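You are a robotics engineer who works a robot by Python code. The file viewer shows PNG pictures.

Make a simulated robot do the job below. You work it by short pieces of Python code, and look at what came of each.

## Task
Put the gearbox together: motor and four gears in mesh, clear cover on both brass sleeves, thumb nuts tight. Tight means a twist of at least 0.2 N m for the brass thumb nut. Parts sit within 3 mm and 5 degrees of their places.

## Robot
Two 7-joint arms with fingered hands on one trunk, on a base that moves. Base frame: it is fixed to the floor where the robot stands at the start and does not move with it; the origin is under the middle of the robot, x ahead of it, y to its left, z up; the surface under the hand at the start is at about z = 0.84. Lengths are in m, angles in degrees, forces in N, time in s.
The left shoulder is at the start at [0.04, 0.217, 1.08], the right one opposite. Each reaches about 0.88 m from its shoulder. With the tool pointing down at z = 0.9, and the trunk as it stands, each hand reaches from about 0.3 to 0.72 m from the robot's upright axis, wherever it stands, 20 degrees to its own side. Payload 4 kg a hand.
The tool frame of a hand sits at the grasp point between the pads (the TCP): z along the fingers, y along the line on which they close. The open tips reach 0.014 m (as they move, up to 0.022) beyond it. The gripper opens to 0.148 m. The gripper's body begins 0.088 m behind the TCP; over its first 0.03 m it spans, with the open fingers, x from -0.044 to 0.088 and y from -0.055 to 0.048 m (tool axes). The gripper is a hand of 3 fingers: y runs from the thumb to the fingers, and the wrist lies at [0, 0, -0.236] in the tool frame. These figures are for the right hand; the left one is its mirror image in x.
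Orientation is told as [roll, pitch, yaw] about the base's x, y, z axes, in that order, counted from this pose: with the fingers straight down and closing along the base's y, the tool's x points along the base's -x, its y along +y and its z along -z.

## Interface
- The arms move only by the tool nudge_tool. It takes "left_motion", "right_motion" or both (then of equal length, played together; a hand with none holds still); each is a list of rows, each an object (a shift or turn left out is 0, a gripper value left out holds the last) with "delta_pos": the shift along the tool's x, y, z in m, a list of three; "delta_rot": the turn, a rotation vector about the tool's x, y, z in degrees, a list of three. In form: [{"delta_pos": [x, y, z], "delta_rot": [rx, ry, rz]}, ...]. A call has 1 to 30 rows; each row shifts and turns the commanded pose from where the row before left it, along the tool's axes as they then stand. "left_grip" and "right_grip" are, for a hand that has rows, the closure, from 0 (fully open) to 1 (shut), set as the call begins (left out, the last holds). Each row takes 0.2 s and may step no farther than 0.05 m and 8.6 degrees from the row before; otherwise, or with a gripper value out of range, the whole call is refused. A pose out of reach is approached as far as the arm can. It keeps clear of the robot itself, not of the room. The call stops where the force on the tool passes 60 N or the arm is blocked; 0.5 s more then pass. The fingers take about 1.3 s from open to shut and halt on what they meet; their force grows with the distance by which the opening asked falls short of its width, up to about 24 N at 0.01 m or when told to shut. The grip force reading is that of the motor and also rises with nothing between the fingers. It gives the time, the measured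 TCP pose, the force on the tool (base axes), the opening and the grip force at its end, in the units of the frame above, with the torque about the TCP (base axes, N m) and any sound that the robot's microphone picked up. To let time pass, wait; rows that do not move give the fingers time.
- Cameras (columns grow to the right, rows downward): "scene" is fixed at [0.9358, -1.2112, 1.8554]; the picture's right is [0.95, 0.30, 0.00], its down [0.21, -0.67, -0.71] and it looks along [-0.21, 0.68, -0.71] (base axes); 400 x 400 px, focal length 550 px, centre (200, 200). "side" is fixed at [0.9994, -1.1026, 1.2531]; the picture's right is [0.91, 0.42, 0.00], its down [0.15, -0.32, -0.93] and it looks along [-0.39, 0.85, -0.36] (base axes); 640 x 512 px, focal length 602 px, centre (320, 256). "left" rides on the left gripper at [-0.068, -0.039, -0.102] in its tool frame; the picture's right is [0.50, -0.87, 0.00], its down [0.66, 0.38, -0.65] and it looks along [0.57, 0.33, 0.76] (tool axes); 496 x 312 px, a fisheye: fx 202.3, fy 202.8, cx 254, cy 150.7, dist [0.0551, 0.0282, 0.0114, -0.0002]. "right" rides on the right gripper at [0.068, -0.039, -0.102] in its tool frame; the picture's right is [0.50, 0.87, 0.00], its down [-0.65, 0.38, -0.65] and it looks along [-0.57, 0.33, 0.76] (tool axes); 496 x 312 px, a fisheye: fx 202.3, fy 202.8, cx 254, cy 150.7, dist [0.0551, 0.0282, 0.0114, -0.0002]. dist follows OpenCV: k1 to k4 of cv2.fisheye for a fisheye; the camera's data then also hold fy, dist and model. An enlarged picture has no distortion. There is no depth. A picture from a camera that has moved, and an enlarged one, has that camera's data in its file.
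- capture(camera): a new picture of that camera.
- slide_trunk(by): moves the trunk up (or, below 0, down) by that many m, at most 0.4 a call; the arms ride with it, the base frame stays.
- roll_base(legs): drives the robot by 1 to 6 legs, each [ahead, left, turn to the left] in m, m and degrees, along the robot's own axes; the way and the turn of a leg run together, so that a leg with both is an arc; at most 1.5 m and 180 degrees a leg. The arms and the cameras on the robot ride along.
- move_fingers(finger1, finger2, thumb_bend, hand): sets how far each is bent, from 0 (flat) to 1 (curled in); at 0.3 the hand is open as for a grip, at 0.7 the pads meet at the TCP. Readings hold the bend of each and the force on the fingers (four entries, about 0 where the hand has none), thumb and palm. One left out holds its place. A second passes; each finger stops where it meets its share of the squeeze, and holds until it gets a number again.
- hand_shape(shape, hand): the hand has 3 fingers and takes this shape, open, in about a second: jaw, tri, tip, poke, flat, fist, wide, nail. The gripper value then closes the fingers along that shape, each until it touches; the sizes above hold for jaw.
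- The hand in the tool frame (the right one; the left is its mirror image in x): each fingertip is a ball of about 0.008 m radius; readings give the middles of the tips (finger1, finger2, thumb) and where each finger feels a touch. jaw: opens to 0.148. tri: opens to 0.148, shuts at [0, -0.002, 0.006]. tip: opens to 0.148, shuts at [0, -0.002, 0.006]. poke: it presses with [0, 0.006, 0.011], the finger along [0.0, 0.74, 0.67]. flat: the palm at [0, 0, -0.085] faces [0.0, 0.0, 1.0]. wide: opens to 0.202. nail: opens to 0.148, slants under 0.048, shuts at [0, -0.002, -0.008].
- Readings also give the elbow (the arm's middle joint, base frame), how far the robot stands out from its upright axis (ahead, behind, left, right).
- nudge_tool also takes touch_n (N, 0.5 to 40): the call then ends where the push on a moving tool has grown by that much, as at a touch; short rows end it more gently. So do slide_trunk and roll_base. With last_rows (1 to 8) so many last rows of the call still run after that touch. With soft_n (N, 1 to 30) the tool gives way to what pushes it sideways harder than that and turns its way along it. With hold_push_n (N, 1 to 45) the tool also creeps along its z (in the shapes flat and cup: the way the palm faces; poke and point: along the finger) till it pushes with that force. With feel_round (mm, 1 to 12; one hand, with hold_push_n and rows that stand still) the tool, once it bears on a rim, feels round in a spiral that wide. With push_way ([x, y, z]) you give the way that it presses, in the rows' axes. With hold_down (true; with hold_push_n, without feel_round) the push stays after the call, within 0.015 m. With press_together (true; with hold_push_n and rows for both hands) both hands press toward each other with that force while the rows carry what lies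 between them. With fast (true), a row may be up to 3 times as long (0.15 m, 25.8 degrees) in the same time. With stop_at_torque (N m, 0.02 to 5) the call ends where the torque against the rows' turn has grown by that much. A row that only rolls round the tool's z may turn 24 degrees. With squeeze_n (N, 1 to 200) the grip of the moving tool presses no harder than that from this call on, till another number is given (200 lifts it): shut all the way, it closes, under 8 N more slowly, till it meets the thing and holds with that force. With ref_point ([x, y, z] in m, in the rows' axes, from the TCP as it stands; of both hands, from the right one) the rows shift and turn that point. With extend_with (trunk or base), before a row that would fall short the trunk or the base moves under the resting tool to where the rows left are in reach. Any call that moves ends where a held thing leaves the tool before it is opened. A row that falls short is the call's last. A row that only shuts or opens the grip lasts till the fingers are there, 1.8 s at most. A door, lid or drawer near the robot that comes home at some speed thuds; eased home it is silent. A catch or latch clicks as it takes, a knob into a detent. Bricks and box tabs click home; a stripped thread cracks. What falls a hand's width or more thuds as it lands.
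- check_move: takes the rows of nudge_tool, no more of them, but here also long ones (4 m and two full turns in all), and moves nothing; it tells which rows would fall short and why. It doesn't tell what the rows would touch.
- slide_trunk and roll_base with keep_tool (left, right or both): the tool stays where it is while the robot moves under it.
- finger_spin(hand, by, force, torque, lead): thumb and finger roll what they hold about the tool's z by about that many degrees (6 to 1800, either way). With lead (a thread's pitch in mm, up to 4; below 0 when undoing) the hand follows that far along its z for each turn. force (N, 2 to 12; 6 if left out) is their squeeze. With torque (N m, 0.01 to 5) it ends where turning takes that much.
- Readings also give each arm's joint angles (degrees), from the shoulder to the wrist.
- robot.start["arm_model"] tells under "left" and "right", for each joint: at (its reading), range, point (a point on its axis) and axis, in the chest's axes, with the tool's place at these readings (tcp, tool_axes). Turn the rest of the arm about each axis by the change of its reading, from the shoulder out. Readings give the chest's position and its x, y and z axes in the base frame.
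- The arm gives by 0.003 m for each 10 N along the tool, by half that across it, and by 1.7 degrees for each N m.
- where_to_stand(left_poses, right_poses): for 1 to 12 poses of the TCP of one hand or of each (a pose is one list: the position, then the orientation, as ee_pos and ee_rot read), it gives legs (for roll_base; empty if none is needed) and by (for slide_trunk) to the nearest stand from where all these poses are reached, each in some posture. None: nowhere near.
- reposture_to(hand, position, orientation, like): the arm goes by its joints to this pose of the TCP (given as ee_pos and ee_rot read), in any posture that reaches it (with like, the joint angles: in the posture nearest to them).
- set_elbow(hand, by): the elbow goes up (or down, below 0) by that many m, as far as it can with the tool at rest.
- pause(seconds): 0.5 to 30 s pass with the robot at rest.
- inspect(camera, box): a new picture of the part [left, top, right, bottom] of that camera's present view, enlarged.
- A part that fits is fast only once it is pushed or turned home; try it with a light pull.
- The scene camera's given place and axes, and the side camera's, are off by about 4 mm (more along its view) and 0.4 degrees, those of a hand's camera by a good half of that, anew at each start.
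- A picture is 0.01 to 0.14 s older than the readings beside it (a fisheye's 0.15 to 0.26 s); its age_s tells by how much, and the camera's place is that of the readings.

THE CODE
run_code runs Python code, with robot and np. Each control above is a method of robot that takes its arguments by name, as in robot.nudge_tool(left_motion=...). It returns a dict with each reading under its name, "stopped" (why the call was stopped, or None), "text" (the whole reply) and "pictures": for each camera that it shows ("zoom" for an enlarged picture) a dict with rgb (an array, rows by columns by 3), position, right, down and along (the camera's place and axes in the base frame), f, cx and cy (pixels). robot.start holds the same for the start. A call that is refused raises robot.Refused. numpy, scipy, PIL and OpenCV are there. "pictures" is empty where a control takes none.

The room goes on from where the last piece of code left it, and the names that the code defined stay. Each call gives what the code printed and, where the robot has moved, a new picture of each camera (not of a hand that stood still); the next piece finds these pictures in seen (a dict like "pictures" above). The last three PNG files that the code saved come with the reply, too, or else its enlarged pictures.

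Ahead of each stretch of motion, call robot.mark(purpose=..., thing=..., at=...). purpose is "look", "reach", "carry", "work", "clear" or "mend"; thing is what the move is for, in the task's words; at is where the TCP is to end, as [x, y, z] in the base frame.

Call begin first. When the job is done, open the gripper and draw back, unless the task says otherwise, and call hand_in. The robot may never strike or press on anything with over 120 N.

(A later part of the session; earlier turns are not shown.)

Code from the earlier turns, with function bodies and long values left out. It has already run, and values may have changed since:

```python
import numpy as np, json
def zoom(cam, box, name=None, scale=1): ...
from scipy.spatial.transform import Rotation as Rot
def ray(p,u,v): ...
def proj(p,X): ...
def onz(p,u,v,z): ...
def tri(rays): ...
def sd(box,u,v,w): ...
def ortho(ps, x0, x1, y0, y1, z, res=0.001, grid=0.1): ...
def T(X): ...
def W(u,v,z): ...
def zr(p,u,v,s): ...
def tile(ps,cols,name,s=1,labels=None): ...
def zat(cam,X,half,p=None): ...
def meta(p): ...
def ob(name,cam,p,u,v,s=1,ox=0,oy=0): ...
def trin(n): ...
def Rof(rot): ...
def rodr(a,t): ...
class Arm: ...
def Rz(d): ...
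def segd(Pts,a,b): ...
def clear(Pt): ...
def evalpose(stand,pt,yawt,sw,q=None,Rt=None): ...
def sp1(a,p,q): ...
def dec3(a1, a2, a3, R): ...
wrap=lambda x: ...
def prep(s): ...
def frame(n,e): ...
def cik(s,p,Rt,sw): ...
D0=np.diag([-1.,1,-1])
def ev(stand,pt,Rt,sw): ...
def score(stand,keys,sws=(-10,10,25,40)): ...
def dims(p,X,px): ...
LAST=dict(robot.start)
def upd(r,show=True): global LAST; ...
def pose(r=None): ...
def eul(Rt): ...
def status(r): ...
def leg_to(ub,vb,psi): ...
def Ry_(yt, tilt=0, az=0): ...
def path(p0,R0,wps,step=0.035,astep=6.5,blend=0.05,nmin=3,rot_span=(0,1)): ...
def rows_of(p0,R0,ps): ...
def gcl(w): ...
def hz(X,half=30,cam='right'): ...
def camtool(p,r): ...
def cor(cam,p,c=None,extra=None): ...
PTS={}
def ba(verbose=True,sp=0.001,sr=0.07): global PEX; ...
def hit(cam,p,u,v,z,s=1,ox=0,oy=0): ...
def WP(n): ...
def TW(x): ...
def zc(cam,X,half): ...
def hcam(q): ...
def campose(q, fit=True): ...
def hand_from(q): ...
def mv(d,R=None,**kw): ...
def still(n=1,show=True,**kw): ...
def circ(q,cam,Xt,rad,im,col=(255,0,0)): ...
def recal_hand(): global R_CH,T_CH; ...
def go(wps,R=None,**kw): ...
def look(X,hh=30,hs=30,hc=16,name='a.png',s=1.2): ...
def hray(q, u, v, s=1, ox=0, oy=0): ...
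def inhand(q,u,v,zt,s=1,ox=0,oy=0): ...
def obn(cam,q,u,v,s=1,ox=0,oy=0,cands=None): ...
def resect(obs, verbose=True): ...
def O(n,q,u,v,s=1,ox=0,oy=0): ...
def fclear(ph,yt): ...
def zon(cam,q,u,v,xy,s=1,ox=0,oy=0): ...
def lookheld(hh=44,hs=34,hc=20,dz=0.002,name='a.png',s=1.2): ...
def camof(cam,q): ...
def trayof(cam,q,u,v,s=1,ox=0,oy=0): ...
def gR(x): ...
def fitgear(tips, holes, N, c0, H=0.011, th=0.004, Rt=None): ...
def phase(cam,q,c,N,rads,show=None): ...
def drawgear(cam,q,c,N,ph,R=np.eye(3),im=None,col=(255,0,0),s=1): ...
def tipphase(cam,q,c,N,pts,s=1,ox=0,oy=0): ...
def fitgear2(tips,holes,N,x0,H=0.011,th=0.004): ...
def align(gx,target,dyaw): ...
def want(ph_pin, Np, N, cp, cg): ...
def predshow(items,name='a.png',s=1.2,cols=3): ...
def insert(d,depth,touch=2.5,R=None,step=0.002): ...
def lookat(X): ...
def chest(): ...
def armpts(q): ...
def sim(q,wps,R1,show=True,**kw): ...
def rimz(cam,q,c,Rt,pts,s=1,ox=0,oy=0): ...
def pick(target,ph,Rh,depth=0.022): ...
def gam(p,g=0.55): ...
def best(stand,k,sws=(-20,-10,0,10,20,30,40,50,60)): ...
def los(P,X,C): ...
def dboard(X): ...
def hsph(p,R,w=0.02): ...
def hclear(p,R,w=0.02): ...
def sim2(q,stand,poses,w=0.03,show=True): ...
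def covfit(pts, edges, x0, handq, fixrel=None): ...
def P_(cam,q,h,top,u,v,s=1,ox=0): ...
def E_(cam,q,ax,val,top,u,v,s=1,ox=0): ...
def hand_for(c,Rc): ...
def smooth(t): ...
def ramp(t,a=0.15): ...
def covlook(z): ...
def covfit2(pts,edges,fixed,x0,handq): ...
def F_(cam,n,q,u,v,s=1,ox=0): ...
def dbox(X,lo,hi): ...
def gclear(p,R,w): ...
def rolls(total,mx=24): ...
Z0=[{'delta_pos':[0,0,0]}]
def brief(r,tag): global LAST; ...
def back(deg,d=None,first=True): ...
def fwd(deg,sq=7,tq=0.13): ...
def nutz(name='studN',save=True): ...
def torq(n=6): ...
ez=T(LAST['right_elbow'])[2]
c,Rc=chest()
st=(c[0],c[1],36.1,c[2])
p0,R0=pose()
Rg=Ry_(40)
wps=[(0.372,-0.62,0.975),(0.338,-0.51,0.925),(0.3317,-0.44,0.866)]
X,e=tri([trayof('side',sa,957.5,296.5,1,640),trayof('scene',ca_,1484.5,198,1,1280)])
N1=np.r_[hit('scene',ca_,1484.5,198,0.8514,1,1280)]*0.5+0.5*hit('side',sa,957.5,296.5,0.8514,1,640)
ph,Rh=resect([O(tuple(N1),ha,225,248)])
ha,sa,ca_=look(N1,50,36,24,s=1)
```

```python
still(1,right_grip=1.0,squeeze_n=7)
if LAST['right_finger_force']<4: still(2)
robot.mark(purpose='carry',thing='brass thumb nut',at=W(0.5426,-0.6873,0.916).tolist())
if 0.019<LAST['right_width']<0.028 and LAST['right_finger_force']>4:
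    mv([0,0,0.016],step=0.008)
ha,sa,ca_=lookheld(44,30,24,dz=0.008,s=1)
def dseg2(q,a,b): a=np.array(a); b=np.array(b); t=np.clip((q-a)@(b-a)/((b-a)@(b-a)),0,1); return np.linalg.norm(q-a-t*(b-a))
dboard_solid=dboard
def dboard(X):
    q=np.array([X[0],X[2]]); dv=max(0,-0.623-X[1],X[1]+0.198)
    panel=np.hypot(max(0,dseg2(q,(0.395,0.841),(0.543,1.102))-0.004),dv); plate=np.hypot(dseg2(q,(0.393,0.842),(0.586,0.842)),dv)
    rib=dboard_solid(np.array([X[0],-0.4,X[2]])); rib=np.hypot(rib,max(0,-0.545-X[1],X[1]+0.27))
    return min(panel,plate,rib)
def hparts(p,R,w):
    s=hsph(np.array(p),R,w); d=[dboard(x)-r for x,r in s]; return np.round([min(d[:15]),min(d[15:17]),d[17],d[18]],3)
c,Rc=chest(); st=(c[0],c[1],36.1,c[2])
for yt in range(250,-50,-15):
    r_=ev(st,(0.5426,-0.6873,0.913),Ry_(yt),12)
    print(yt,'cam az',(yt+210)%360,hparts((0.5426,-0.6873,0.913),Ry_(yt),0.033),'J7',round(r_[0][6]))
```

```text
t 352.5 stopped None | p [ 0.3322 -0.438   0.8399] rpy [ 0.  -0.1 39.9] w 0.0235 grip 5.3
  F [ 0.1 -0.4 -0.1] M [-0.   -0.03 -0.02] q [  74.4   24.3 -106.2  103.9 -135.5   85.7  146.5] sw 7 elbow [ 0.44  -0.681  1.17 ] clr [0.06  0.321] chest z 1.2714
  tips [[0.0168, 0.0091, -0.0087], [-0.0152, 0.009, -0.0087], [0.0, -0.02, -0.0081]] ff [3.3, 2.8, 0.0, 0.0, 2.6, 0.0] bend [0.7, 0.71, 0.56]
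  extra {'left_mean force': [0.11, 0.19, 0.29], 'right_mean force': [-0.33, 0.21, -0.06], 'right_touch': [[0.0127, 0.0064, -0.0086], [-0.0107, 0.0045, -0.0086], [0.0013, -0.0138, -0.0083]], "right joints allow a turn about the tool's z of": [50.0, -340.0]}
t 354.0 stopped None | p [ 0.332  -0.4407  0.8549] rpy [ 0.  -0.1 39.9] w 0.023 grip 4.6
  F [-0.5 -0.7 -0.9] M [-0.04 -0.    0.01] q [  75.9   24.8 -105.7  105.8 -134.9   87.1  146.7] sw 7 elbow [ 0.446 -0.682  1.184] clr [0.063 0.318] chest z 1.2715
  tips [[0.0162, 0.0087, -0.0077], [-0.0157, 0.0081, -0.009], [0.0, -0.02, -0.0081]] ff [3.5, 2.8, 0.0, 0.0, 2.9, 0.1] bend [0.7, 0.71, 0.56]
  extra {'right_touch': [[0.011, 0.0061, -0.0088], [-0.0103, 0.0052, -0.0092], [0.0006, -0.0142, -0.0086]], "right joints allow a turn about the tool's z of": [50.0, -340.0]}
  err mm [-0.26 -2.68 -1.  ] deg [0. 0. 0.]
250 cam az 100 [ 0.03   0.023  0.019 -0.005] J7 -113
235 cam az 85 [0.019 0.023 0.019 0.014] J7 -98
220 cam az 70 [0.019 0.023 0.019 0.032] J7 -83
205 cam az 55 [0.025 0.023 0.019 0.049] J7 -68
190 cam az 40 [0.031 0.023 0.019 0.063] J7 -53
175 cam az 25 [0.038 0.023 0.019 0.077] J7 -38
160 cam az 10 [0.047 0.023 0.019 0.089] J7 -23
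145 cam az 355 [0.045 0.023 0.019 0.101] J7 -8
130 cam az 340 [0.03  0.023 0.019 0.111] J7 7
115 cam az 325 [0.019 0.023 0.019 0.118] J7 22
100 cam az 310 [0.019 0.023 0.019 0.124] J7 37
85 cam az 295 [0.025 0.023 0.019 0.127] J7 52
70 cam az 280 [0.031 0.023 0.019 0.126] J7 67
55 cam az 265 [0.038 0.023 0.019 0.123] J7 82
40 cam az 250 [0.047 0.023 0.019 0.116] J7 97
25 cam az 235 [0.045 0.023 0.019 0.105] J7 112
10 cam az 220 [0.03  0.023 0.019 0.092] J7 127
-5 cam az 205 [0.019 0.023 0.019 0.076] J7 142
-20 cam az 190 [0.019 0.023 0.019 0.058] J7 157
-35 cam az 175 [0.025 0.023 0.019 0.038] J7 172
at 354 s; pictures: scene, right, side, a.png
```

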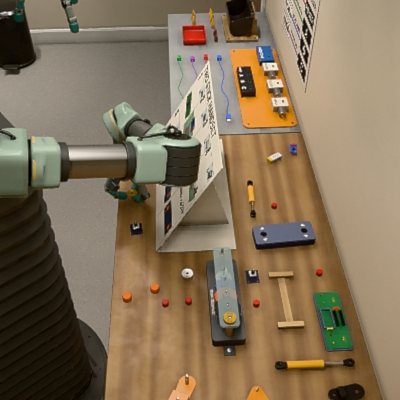

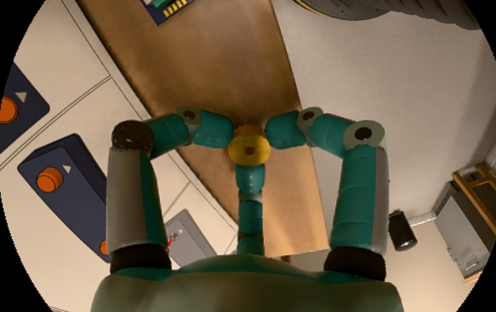

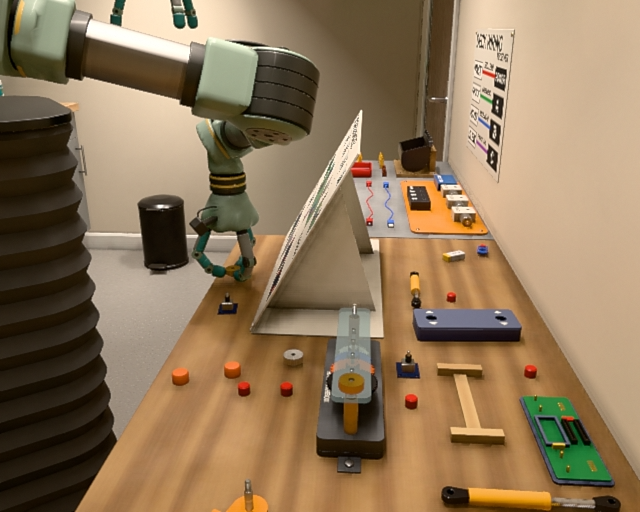

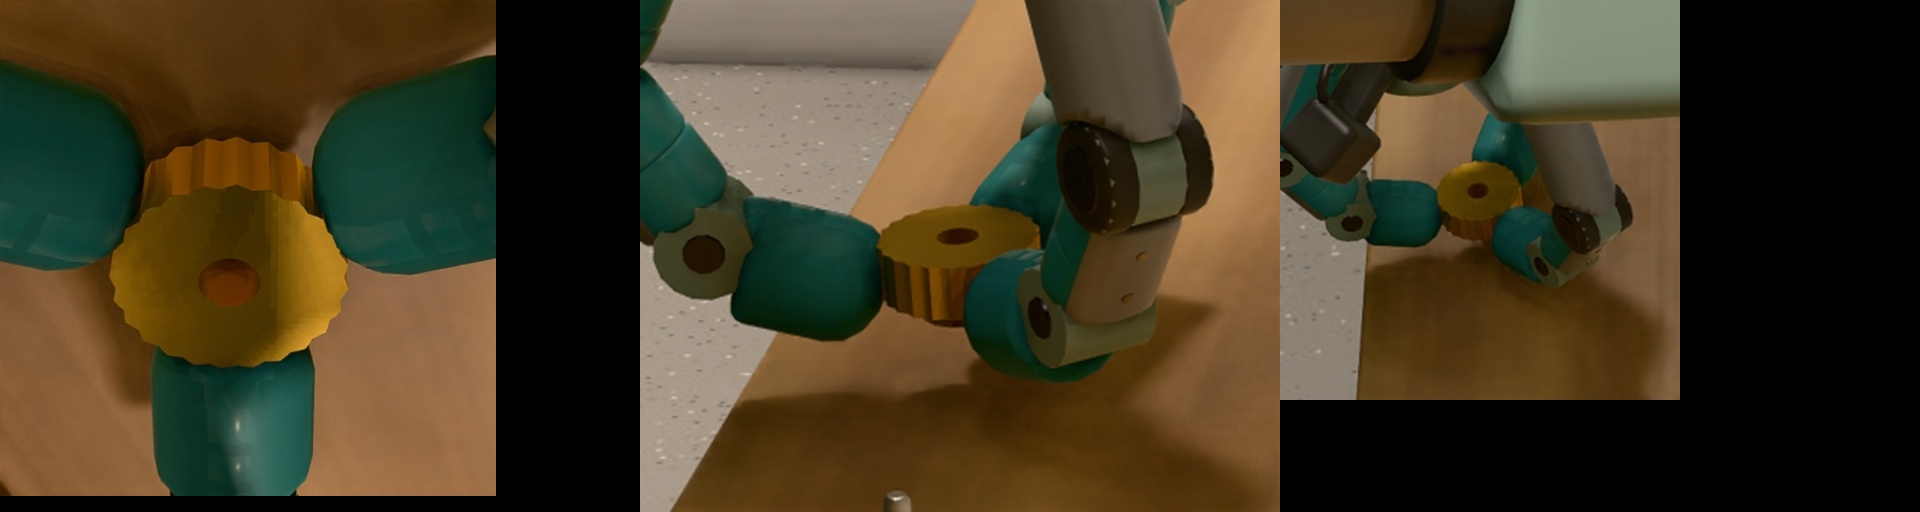

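```python
p0,R0=pose(); Rg=Ry_(205)
wps=[(0.333,-0.46,0.915),(0.36,-0.60,0.97),(0.405,-0.715,0.98),(0.49,-0.74,0.965),(0.5426,-0.716,0.940)]
pp=path(p0,R0,(wps,Rg),step=0.006,astep=2,rot_span=(0.3,1))
qq=sim2(np.array(LAST['right_joint angles']),st,pp,w=0.024)
print('solid',min(min(dboard_solid(x)-r for x,r in hsph(p,R,0.024)) for p,R in pp),'gear',min(gclear(p,R,0.024) for p,R in pp))
qq=sim2(qq,st,path(np.array(wps[-1]),Rg,([(0.5426,-0.6873,0.93),(0.5426,-0.6873,0.913)],Rg),step=0.004),w=0.024)
rows=rows_of(p0,R0,path(p0,R0,(wps,Rg),step=0.03,astep=8.4,rot_span=(0.3,1))); print(len(rows),max(np.linalg.norm(r['delta_rot']) for r in rows))
```

```text
q [ 108.   65. -135.  102. -107.   72.  -65.] sw 26 err 0.0000 arm clr 0.063 hand clr 0.029 margin 9 elbow [ 0.43 -0.93  1.31]
solid 0.01697023949844614 gear (np.float64(0.018379539832074382), 5)
q [ 102.   60. -133.   99. -107.   67.  -61.] sw 29 err 0.0000 arm clr 0.024 hand clr 0.019 margin 12 elbow [ 0.44 -0.9   1.3 ]
31 8.099490075828674
at 354 s; pictures: none, as the robot has not moved
```

```python
go(wps,Rg,step=0.03,astep=8.4,rot_span=(0.26,1))
if not LAST['stopped']:
    go([(0.5424,-0.695,0.936),(0.5424,-0.688,0.929)],Rg,step=0.005,blend=0.006,touch_n=3,still=1)
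X=PTS['studF']+[0,0,0.004]
ha=hz(W(*X),50); sa=zc('side',W(*X),30); ca_=zc('scene',W(*X),18)
tile([ha,sa,ca_],3,'a.png',1)
```

```text
t 361.0 stopped None | p [ 0.5435 -0.7148  0.9395] rpy [   0.1   -0.1 -155. ] w 0.0234 grip 5.4
  F [ 0.2  0.2 -0.3] M [0.   0.03 0.02] q [ 102.2   67.6 -124.3  102.9 -112.9   78.6  -66.9] sw 20 elbow [ 0.426 -0.945  1.29 ] clr [0.064 0.3  ] chest z 1.271
  tips [[0.0166, 0.0092, -0.0083], [-0.0157, 0.0081, -0.009], [0.0008, -0.0202, -0.0093]] ff [3.8, 2.4, 0.0, 0.0, 4.3, 0.0] bend [0.7, 0.7, 0.56]
  extra {'right_touch': [[0.011, 0.0059, -0.0092], [-0.0107, 0.004, -0.0093], [0.0009, -0.0134, -0.0085]], "right joints allow a turn about the tool's z of": [240.0, -100.0]}
  err mm [ 0.94  1.23 -0.5 ] deg [-0.13  0.05  0.  ]
t 363.1 stopped None | p [ 0.5419 -0.6876  0.9297] rpy [  -0.4    0.  -155.1] w 0.0233 grip 6.1
  F [ 0.4 -0.5  0.2] M [-0.03 -0.01  0.  ] q [  99.3   64.  -122.9  101.7 -112.3   76.4  -63.5] sw 21 elbow [ 0.436 -0.922  1.287] clr [0.039 0.293] chest z 1.271
  tips [[0.0166, 0.0092, -0.0083], [-0.0157, 0.0081, -0.009], [0.0008, -0.0202, -0.0093]] ff [4.2, 3.1, 0.0, 0.0, 4.4, 0.0] bend [0.7, 0.7, 0.56]
  extra {'right_touch': [[0.011, 0.0054, -0.0089], [-0.0113, 0.0046, -0.009], [0.0, -0.0129, -0.0087]], "right joints allow a turn about the tool's z of": [240.0, -110.0]}
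  err mm [-0.48  0.35  0.7 ] deg [ 0.36  0.17 -0.1 ]
at 363 s; pictures: scene, right, side, a.png
```

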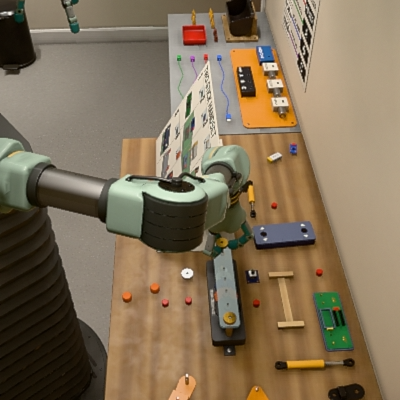

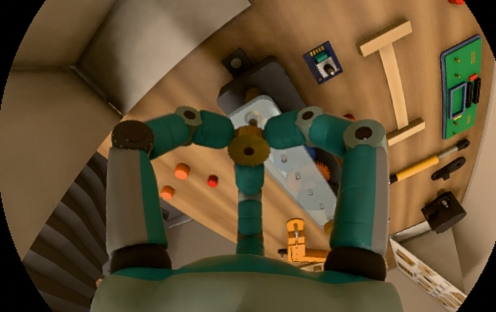

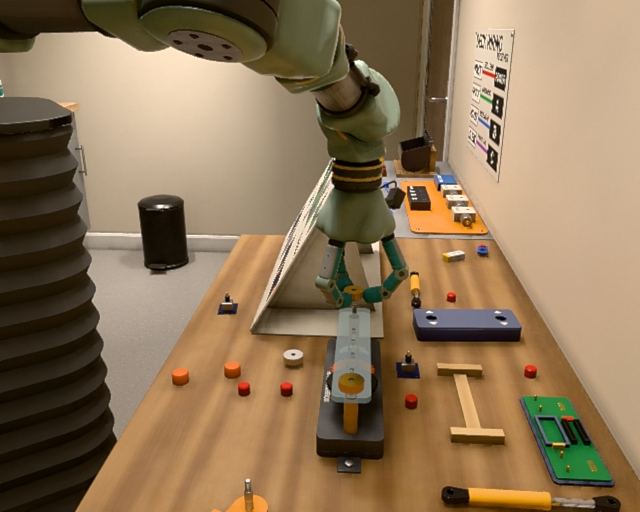

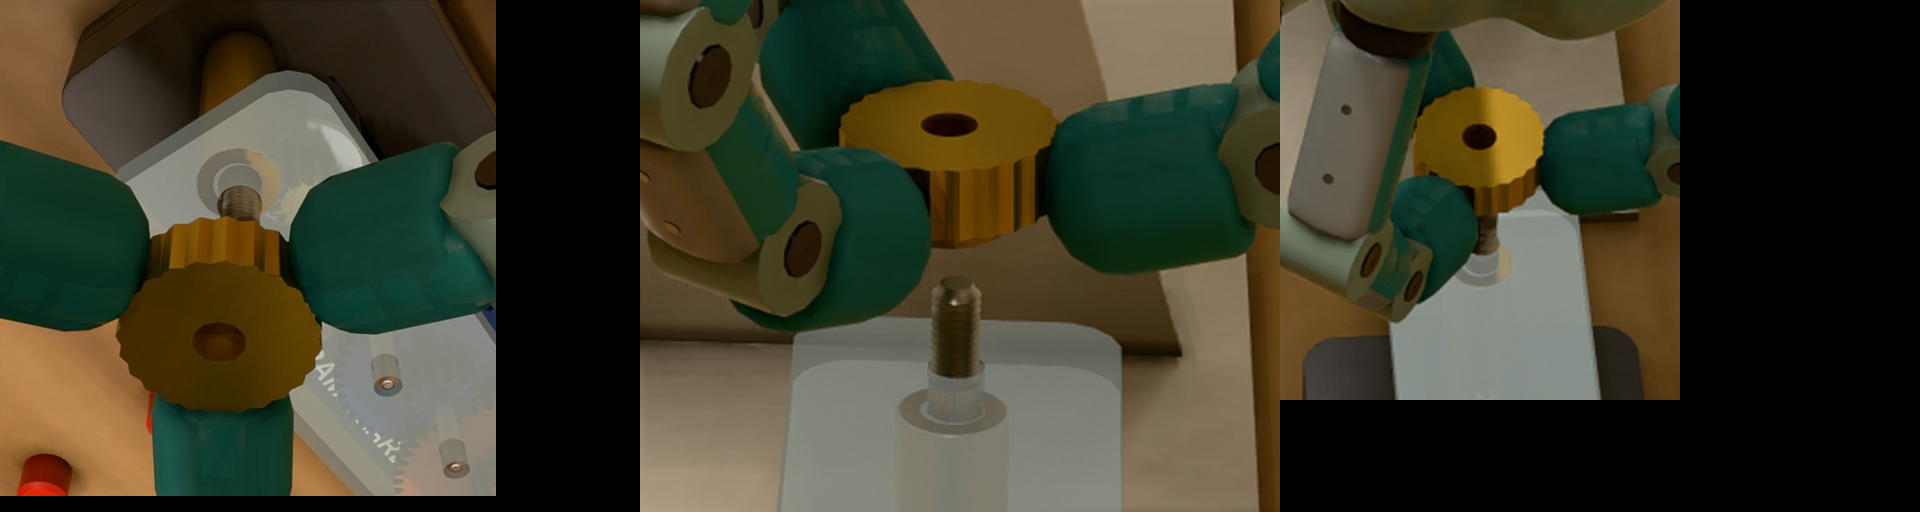

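```python
ph,Rh=resect([O('s1',ha,387.5,383.5),O('s2',ha,456,467),O((0.5426,-0.6873,0.9105),ha,240.5,202)])
X,e=tri([trayof('right',ha,219,342),trayof('side',sa,949.5,125,1,640),trayof('scene',ca_,1479,136.5,1,1280)]); print(X,np.round(np.array(e)*1000,2),'in hand',np.round(Rh.T@(X-ph)*1000,2))
print(ph,np.round(Rot.from_matrix(Rh@D0).as_euler('xyz',degrees=True),2))
print('stud by side',zon('side',sa,956.5,283,PTS['studF'],1,640),'to stud',np.round((PTS['studF']-X)*1000,2))
# nut tilt from its outline in the side picture
s2=zc('side',W(*X),14); h2=hz(W(*X),26); tile([s2,h2],2,'a.png',1.4)
```

```text
pose fix [-0.2   0.27 -0.91] [0.03 0.01 0.04] res mm [0.12 0.08 0.15]
[ 0.5411 -0.686   0.9425] [0.4  0.21 0.24] in hand [  1.38  -1.3  -12.42]
[ 0.5404 -0.6877  0.93  ] [  -0.42   -0.04 -154.94]
stud by side [ 0.5425 -0.6873  0.9222] to stud [  1.45  -1.25 -20.68]
at 363 s; pictures: a.png
```

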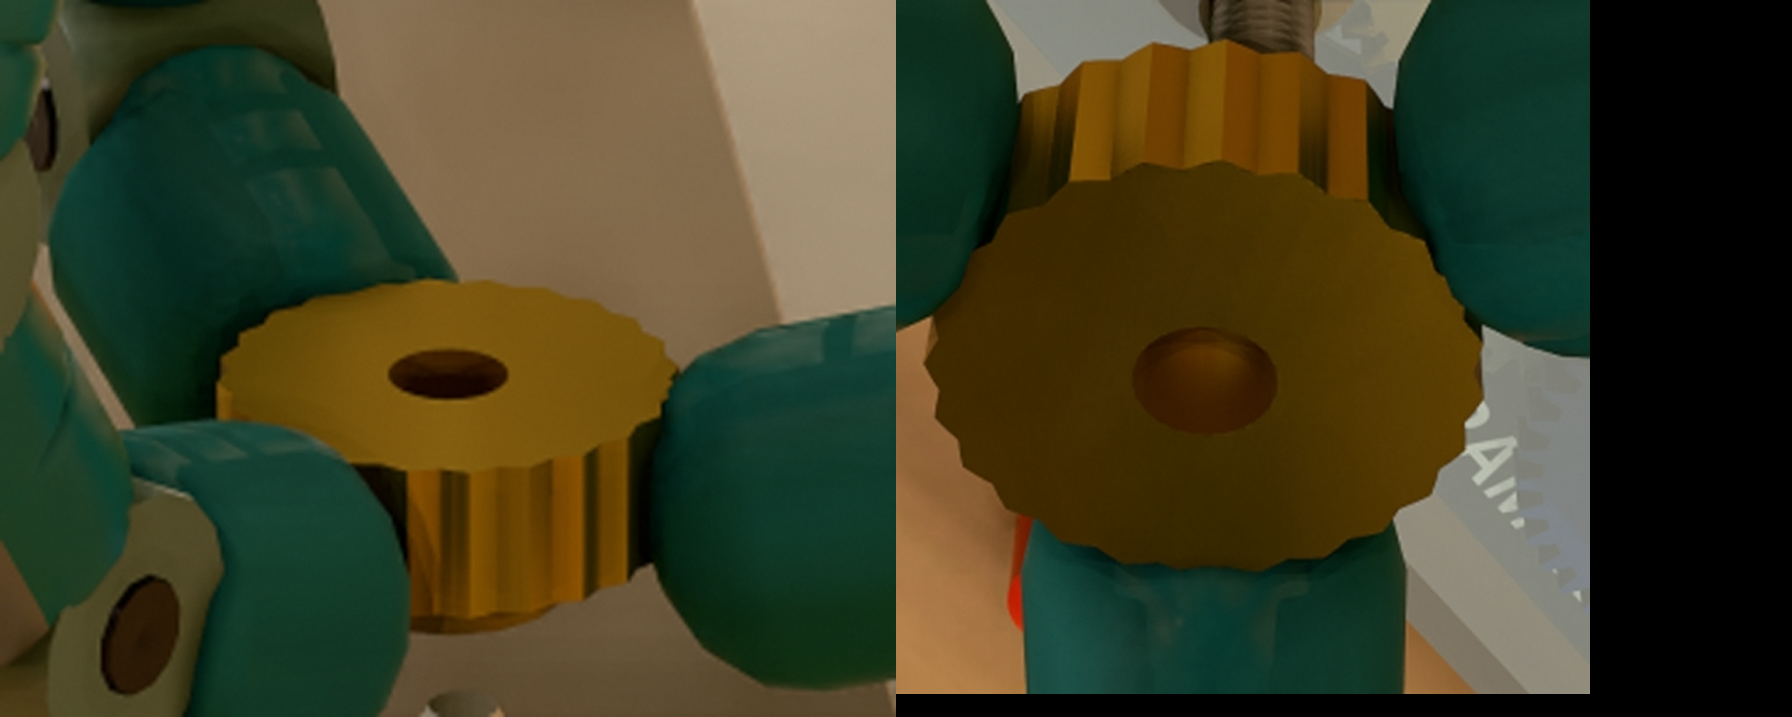

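```python
rh=trayof('right',h2,1205,381,1.4,896); rs=trayof('side',s2,448,374,1.4); rc=trayof('scene',ca_,1479,136.5,1,1280)
for nm,rr in (('hand+side',[rh,rs]),('hand+scene',[rh,rc]),('side+scene',[rs,rc])):
    X,e=tri(rr); print(nm,np.round((X-PTS['studF'])*1000,2),np.round(np.array(e)*1000,2),'in hand',np.round(Rh.T@(X-ph)*1000,2))
c2=zc('scene',W(*(PTS['studF']+[0,0,0.002])),12); h3=hz(W(0.5426,-0.6873,0.908),22); tile([c2['rgb'],h3],2,'a.png',1.6)
for z in (0.905,0.911,0.9218,0.9425):
    print(z,np.round(np.array(proj(cor('scene',c2),W(0.5426,-0.6873,z)))*1.6,1),np.round(np.array(proj(hcam(h3),W(0.5426,-0.6873,z)))*1.6+[794,0],1))
```

```text
hand+side [-1.59  1.24 20.65] [0.27 0.27] in hand [  1.24  -1.35 -12.39]
hand+scene [-1.48  1.29 20.85] [0.3 0.3] in hand [  1.36  -1.35 -12.59]
side+scene [-1.26  1.44 20.45] [0.08 0.08] in hand [  1.63  -1.39 -12.2 ]
0.905 [320.9 465. ] [1167.6  406.2]
0.911 [322.8 420.9] [1166.2  471.7]
0.9218 [326.3 340.7] [1163.7  600.6]
0.9425 [333.1 184.1] [1157.8  896.7]
at 363 s; pictures: a.png
```

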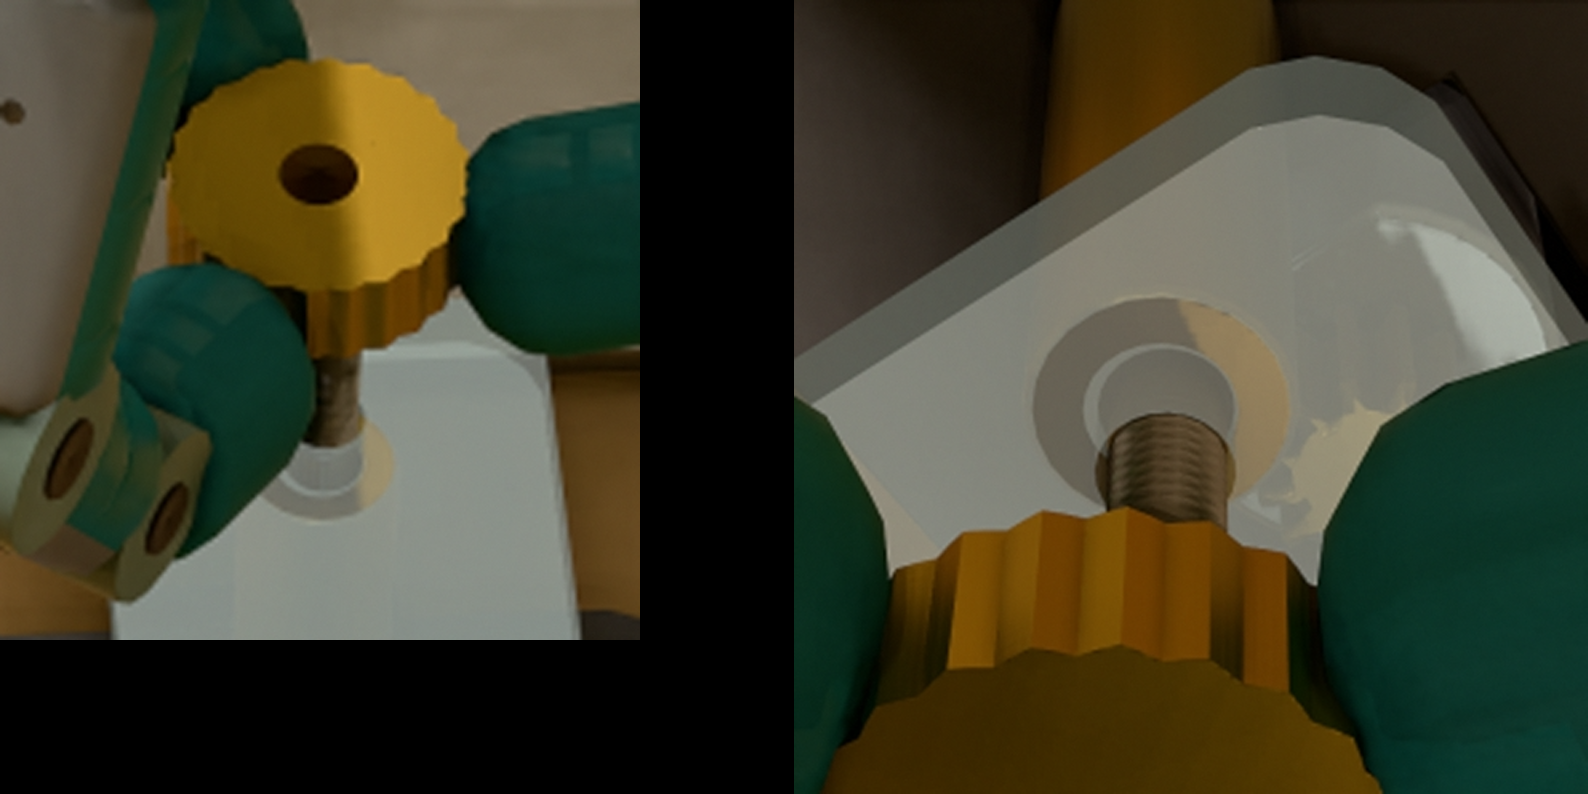

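```python
insert([0.0013,-0.0017],0.0145,touch=2.5,R=Rg,step=0.0012)
ha,sa,ca_=nutz('studF')
```

```text
t 366.3 stopped None | p [ 0.543  -0.6895  0.9153] rpy [   0.2    0.  -155. ] w 0.0231 grip 4.9
  F [ 0.2 -1.1  1.8] M [ 0.02 -0.01 -0.02] q [  97.3   63.4 -122.9  100.9 -113.1   74.7  -62.4] sw 22 elbow [ 0.44  -0.922  1.28 ] clr [0.03  0.292] chest z 1.271
  tips [[0.0167, 0.0091, -0.0094], [-0.0157, 0.0081, -0.009], [0.0003, -0.0205, -0.0081]] ff [3.1, 3.4, 0.0, 0.0, 3.7, 0.0] bend [0.7, 0.71, 0.57]
  extra {'right_touch': [[0.0118, 0.0053, -0.0088], [-0.0101, 0.0047, -0.0094], [0.0009, -0.0141, -0.0079]], "right joints allow a turn about the tool's z of": [240.0, -110.0]}
  went [  1.1  -1.8 -14.4]
at 366 s; pictures: scene, right, side, a.png
```

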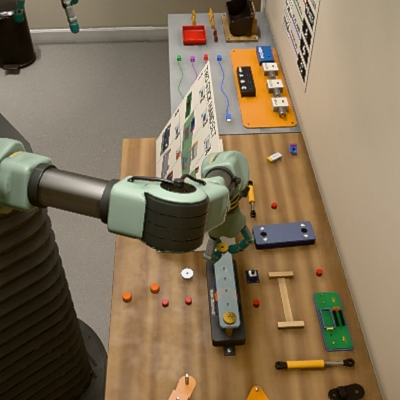

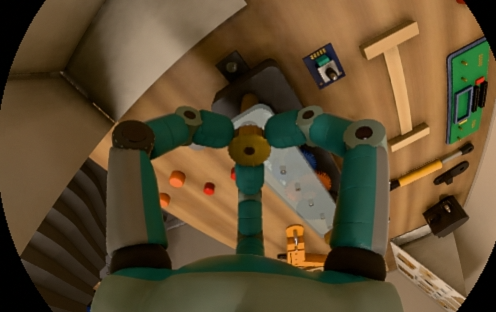

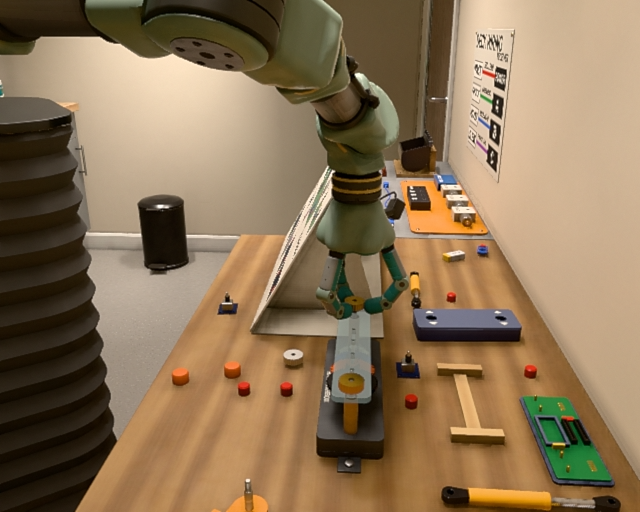

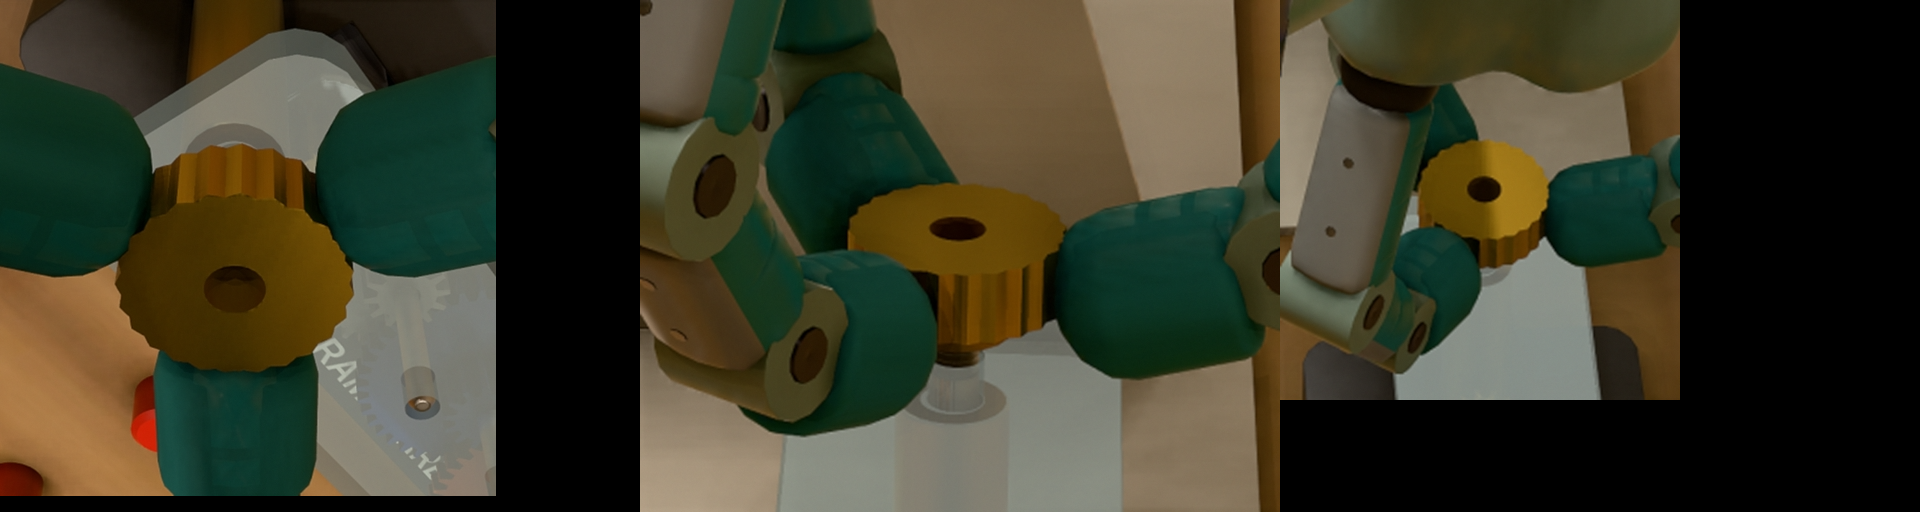

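```python
print(zon('side',sa,957.5,229,PTS['studF'],1,640))
robot.mark(purpose='work',thing='brass thumb nut',at=W(0.5426,-0.6873,0.9125).tolist())
ang=[4,8,8,8,10,12]+[15]*10+[10,5]; print(sum(ang))
r=brief(robot.nudge_tool(right_motion=[{'delta_rot':[0,0,a]} for a in ang],hold_push_n=2.0,stop_at_torque=0.12),'start'); print(r['right_fingertips'])
ha,sa,ca_=nutz('studF')
```

```text
[ 0.5425 -0.6873  0.9279]
215
start t 370.5 stop  p [ 0.5431 -0.6888  0.9149] [ -0.3  -0.1 -10.2] w 0.023 F [0.9 2.3 0.3] M [-0.03  0.03  0.01] q [  75.   66.  -91.  100. -126.   91.  145.] ff [5.9, 6.1, 0.1, 0.1, 4.5, 0.1] []
[[0.0165, 0.0087, -0.0089], [-0.0158, 0.0087, -0.0089], [-0.0003, -0.0185, -0.009]]
at 370 s; pictures: scene, right, side, a.png
```

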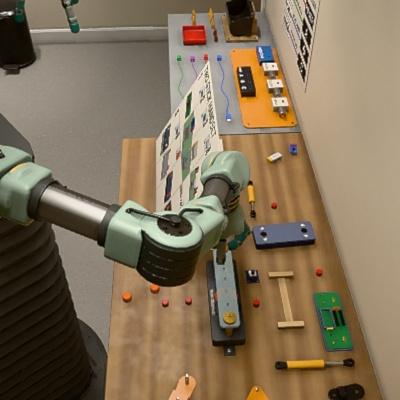

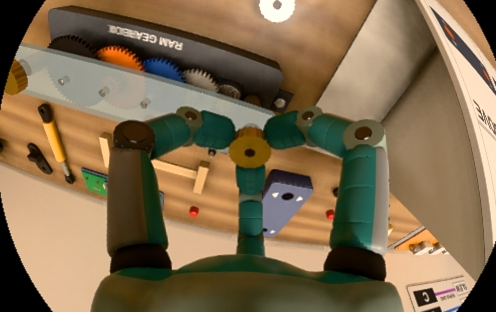

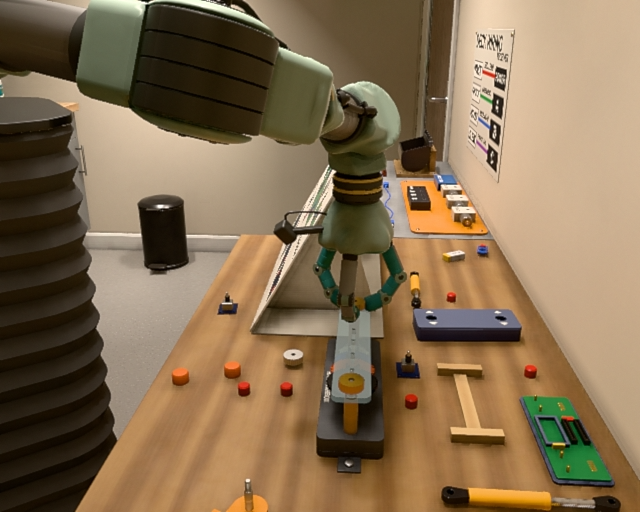

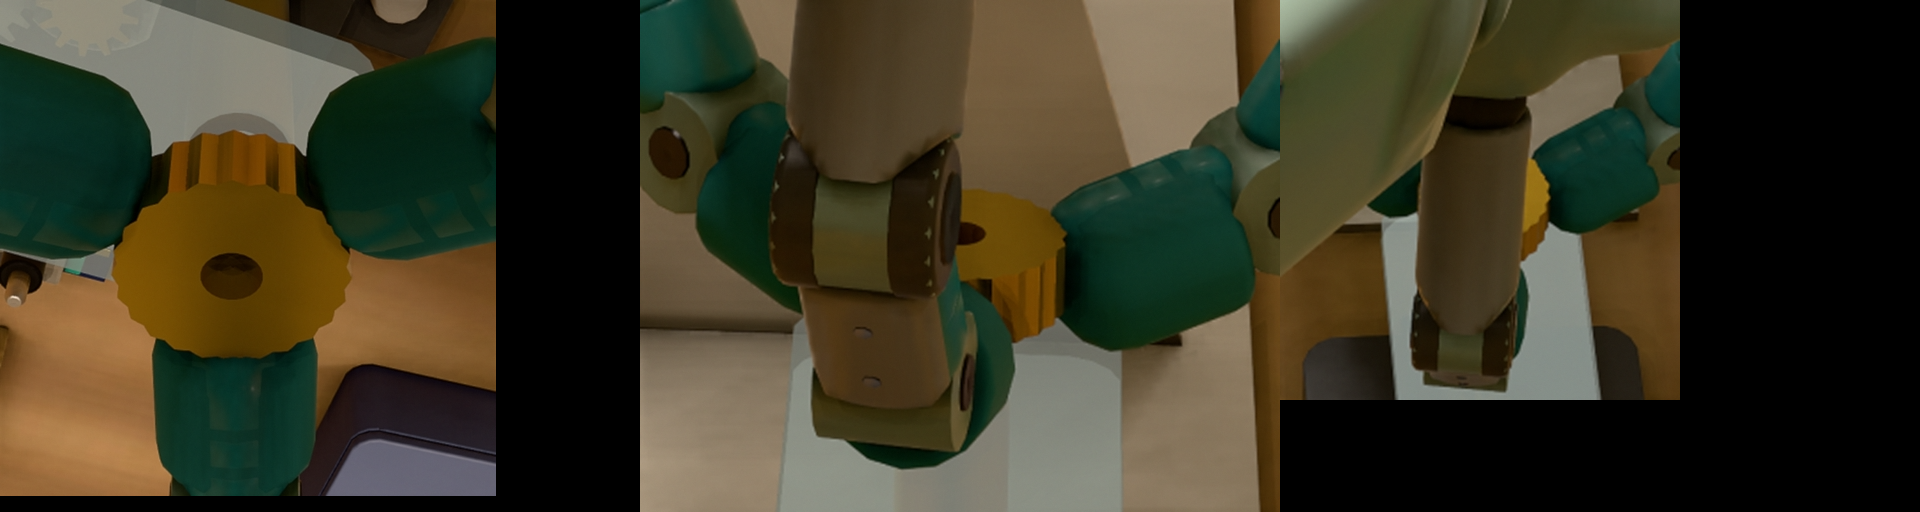

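```python
def back(deg,d=None):
    rows=Z0+([{'delta_pos':(pose()[1].T@np.array(d)).tolist()}] if d is not None else [])+rolls(-deg)
    return brief(robot.nudge_tool(right_motion=rows,right_grip=gcl(0.032),stop_at_torque=0.15),'back')
def armclr(): return np.round(clear(armpts(np.array(LAST['right_joint angles']))[2]),3)
for i,(b_,f_,d) in enumerate(((222,230,[0.0002,0.0004,-0.0007]),(230,230,[0,0,-0.0007]))):
    r=back(b_,d)
    if r['stopped'] or max(r['right_finger forces'])>1.5: break
    r=fwd(f_); print('   arm',armclr())
    if r['stopped'] or np.linalg.norm(r['right_contact_force'])>6: break
ha,sa,ca_=nutz('studF'); h2=hz(W(*PTS['s2']),50); tile([h2,ha],2,'b.png',1.3)
```

```text
back t 374.3 stop  p [ 0.5427 -0.6892  0.9127] [   0.1   -0.1 -147.7] w 0.0316 F [-0.4 -0.4  0.3] M [-0.05  0.03  0.  ] q [  94.   64. -118.  100. -115.   77.  -71.] ff [0.2, 0.0, 0.1, 0.1, 0.0, 0.0] []
fwd  t 378.0 stop  p [ 0.5434 -0.6879  0.9135] [ -0.4   0.1 -18. ] w 0.0227 F [1.  0.6 0.4] M [-0.   -0.01  0.08] q [  73.   66.  -90.  100. -127.   91.  153.] ff [4.9, 5.7, 0.1, 0.0, 4.1, 0.0] []
   arm [0.027 0.299]
back t 382.1 stop stopped in row 13 (right hand): the torque grew by the amount asked; t p [ 0.5351 -0.6872  0.9119] [   0.    -0.3 -149.7] w 0.0338 F [-6.6  0.9 -0.2] M [ 0.05 -0.07 -0.17] q [  94.   64. -119.  101. -115.   77.  -68.] ff [4.5, 9.4, 0.1, 0.1, 0.0, 0.0] []
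at 382 s; pictures: scene, right, side, a.png, b.png
```

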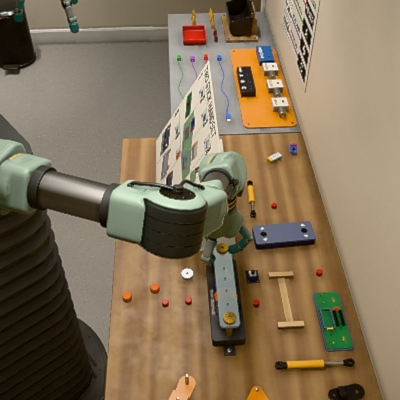

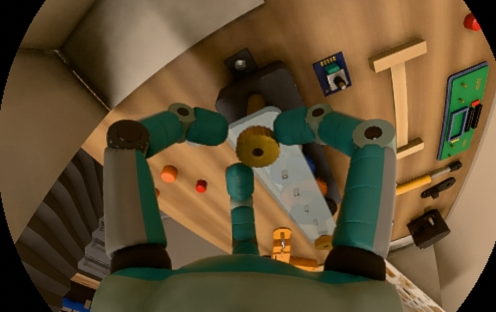

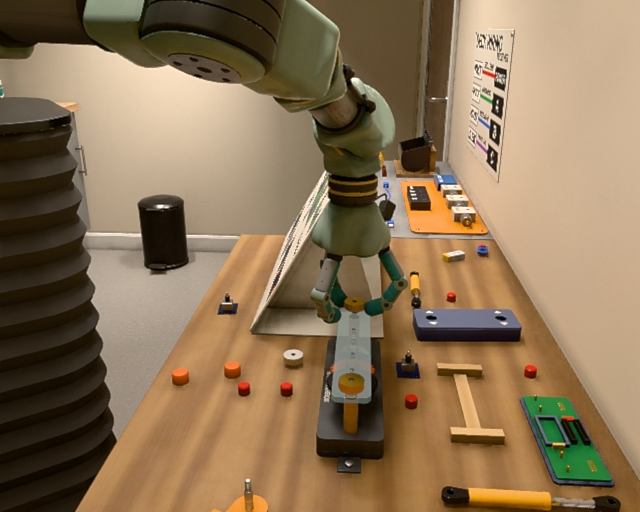

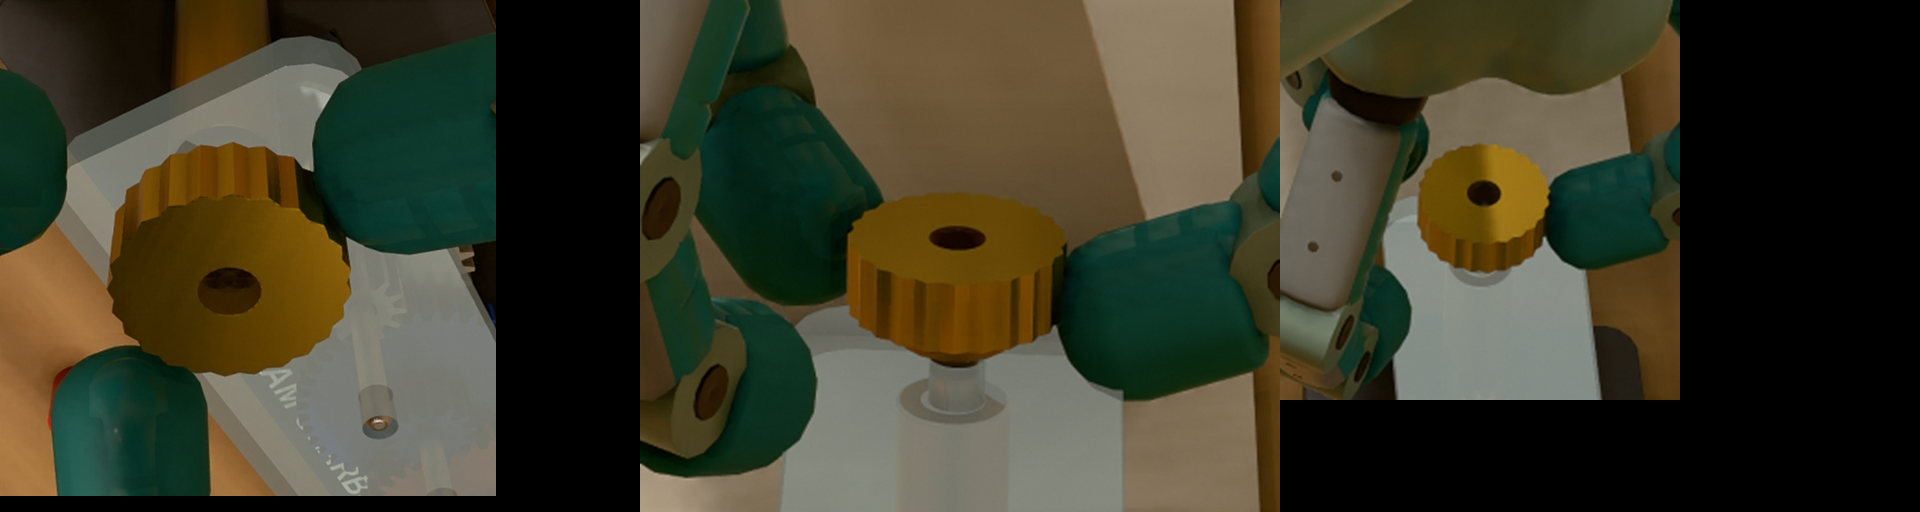

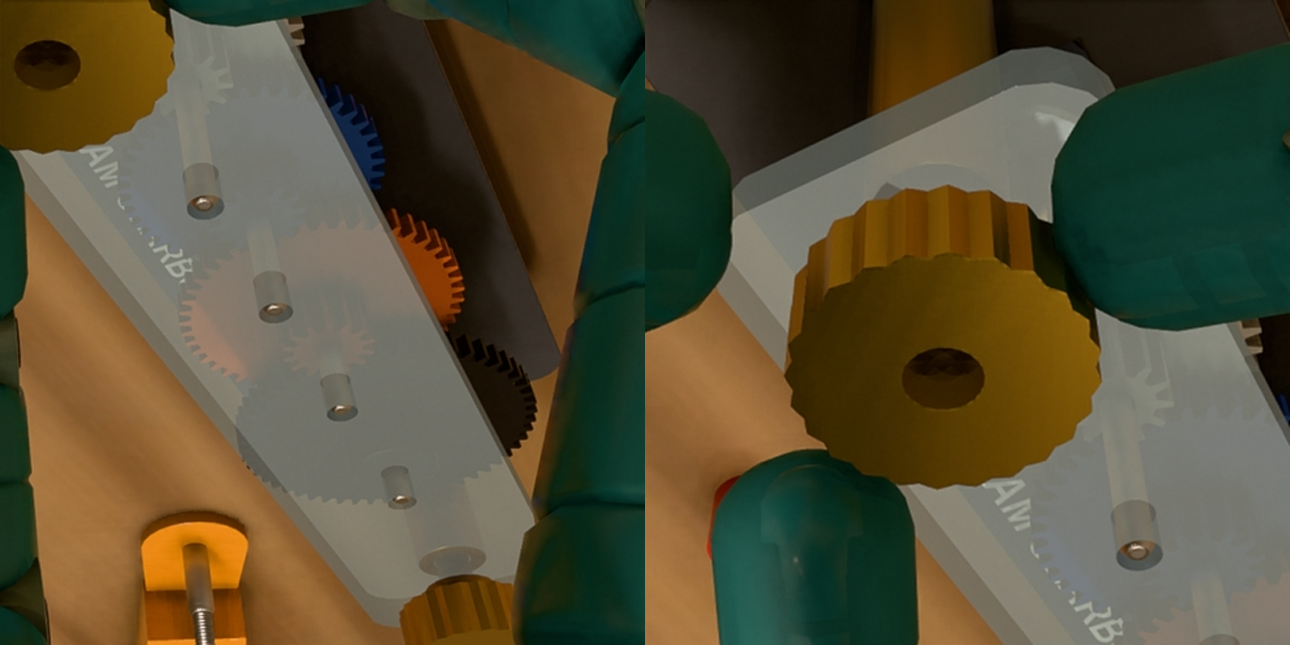

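```python
robot.mark(purpose='mend',thing='brass thumb nut',at=W(0.5426,-0.6873,0.915).tolist())
R0=pose()[1]
r=brief(robot.nudge_tool(right_motion=[{'delta_pos':[0,0,-0.003]},{'delta_pos':(R0.T@np.array([0.003,0,0])).tolist()}]+Z0*2,right_grip=gcl(0.037)),'lift'); print(r['right_fingertips'],r['right_mean force'])
ha,sa,ca_=nutz('studF'); h2=hz(W(*PTS['s2']),50); tile([h2,ha],2,'b.png',1.3)
```

```text
lift t 383.2 stop  p [ 0.5427 -0.6907  0.9154] [   0.1   -0.2 -149.8] w 0.0366 F [-0.3  0.   0.4] M [ 0.04  0.   -0.04] q [  94.   64. -118.  100. -115.   77.  -69.] ff [0.1, 0.0, 0.1, 0.0, 0.0, 0.1] []
[[0.0232, 0.0139, -0.0078], [-0.0226, 0.0133, -0.0081], [-0.0003, -0.0254, -0.0082]] [0.38, -0.49, -0.16]
at 383 s; pictures: scene, right, side, a.png, b.png
```

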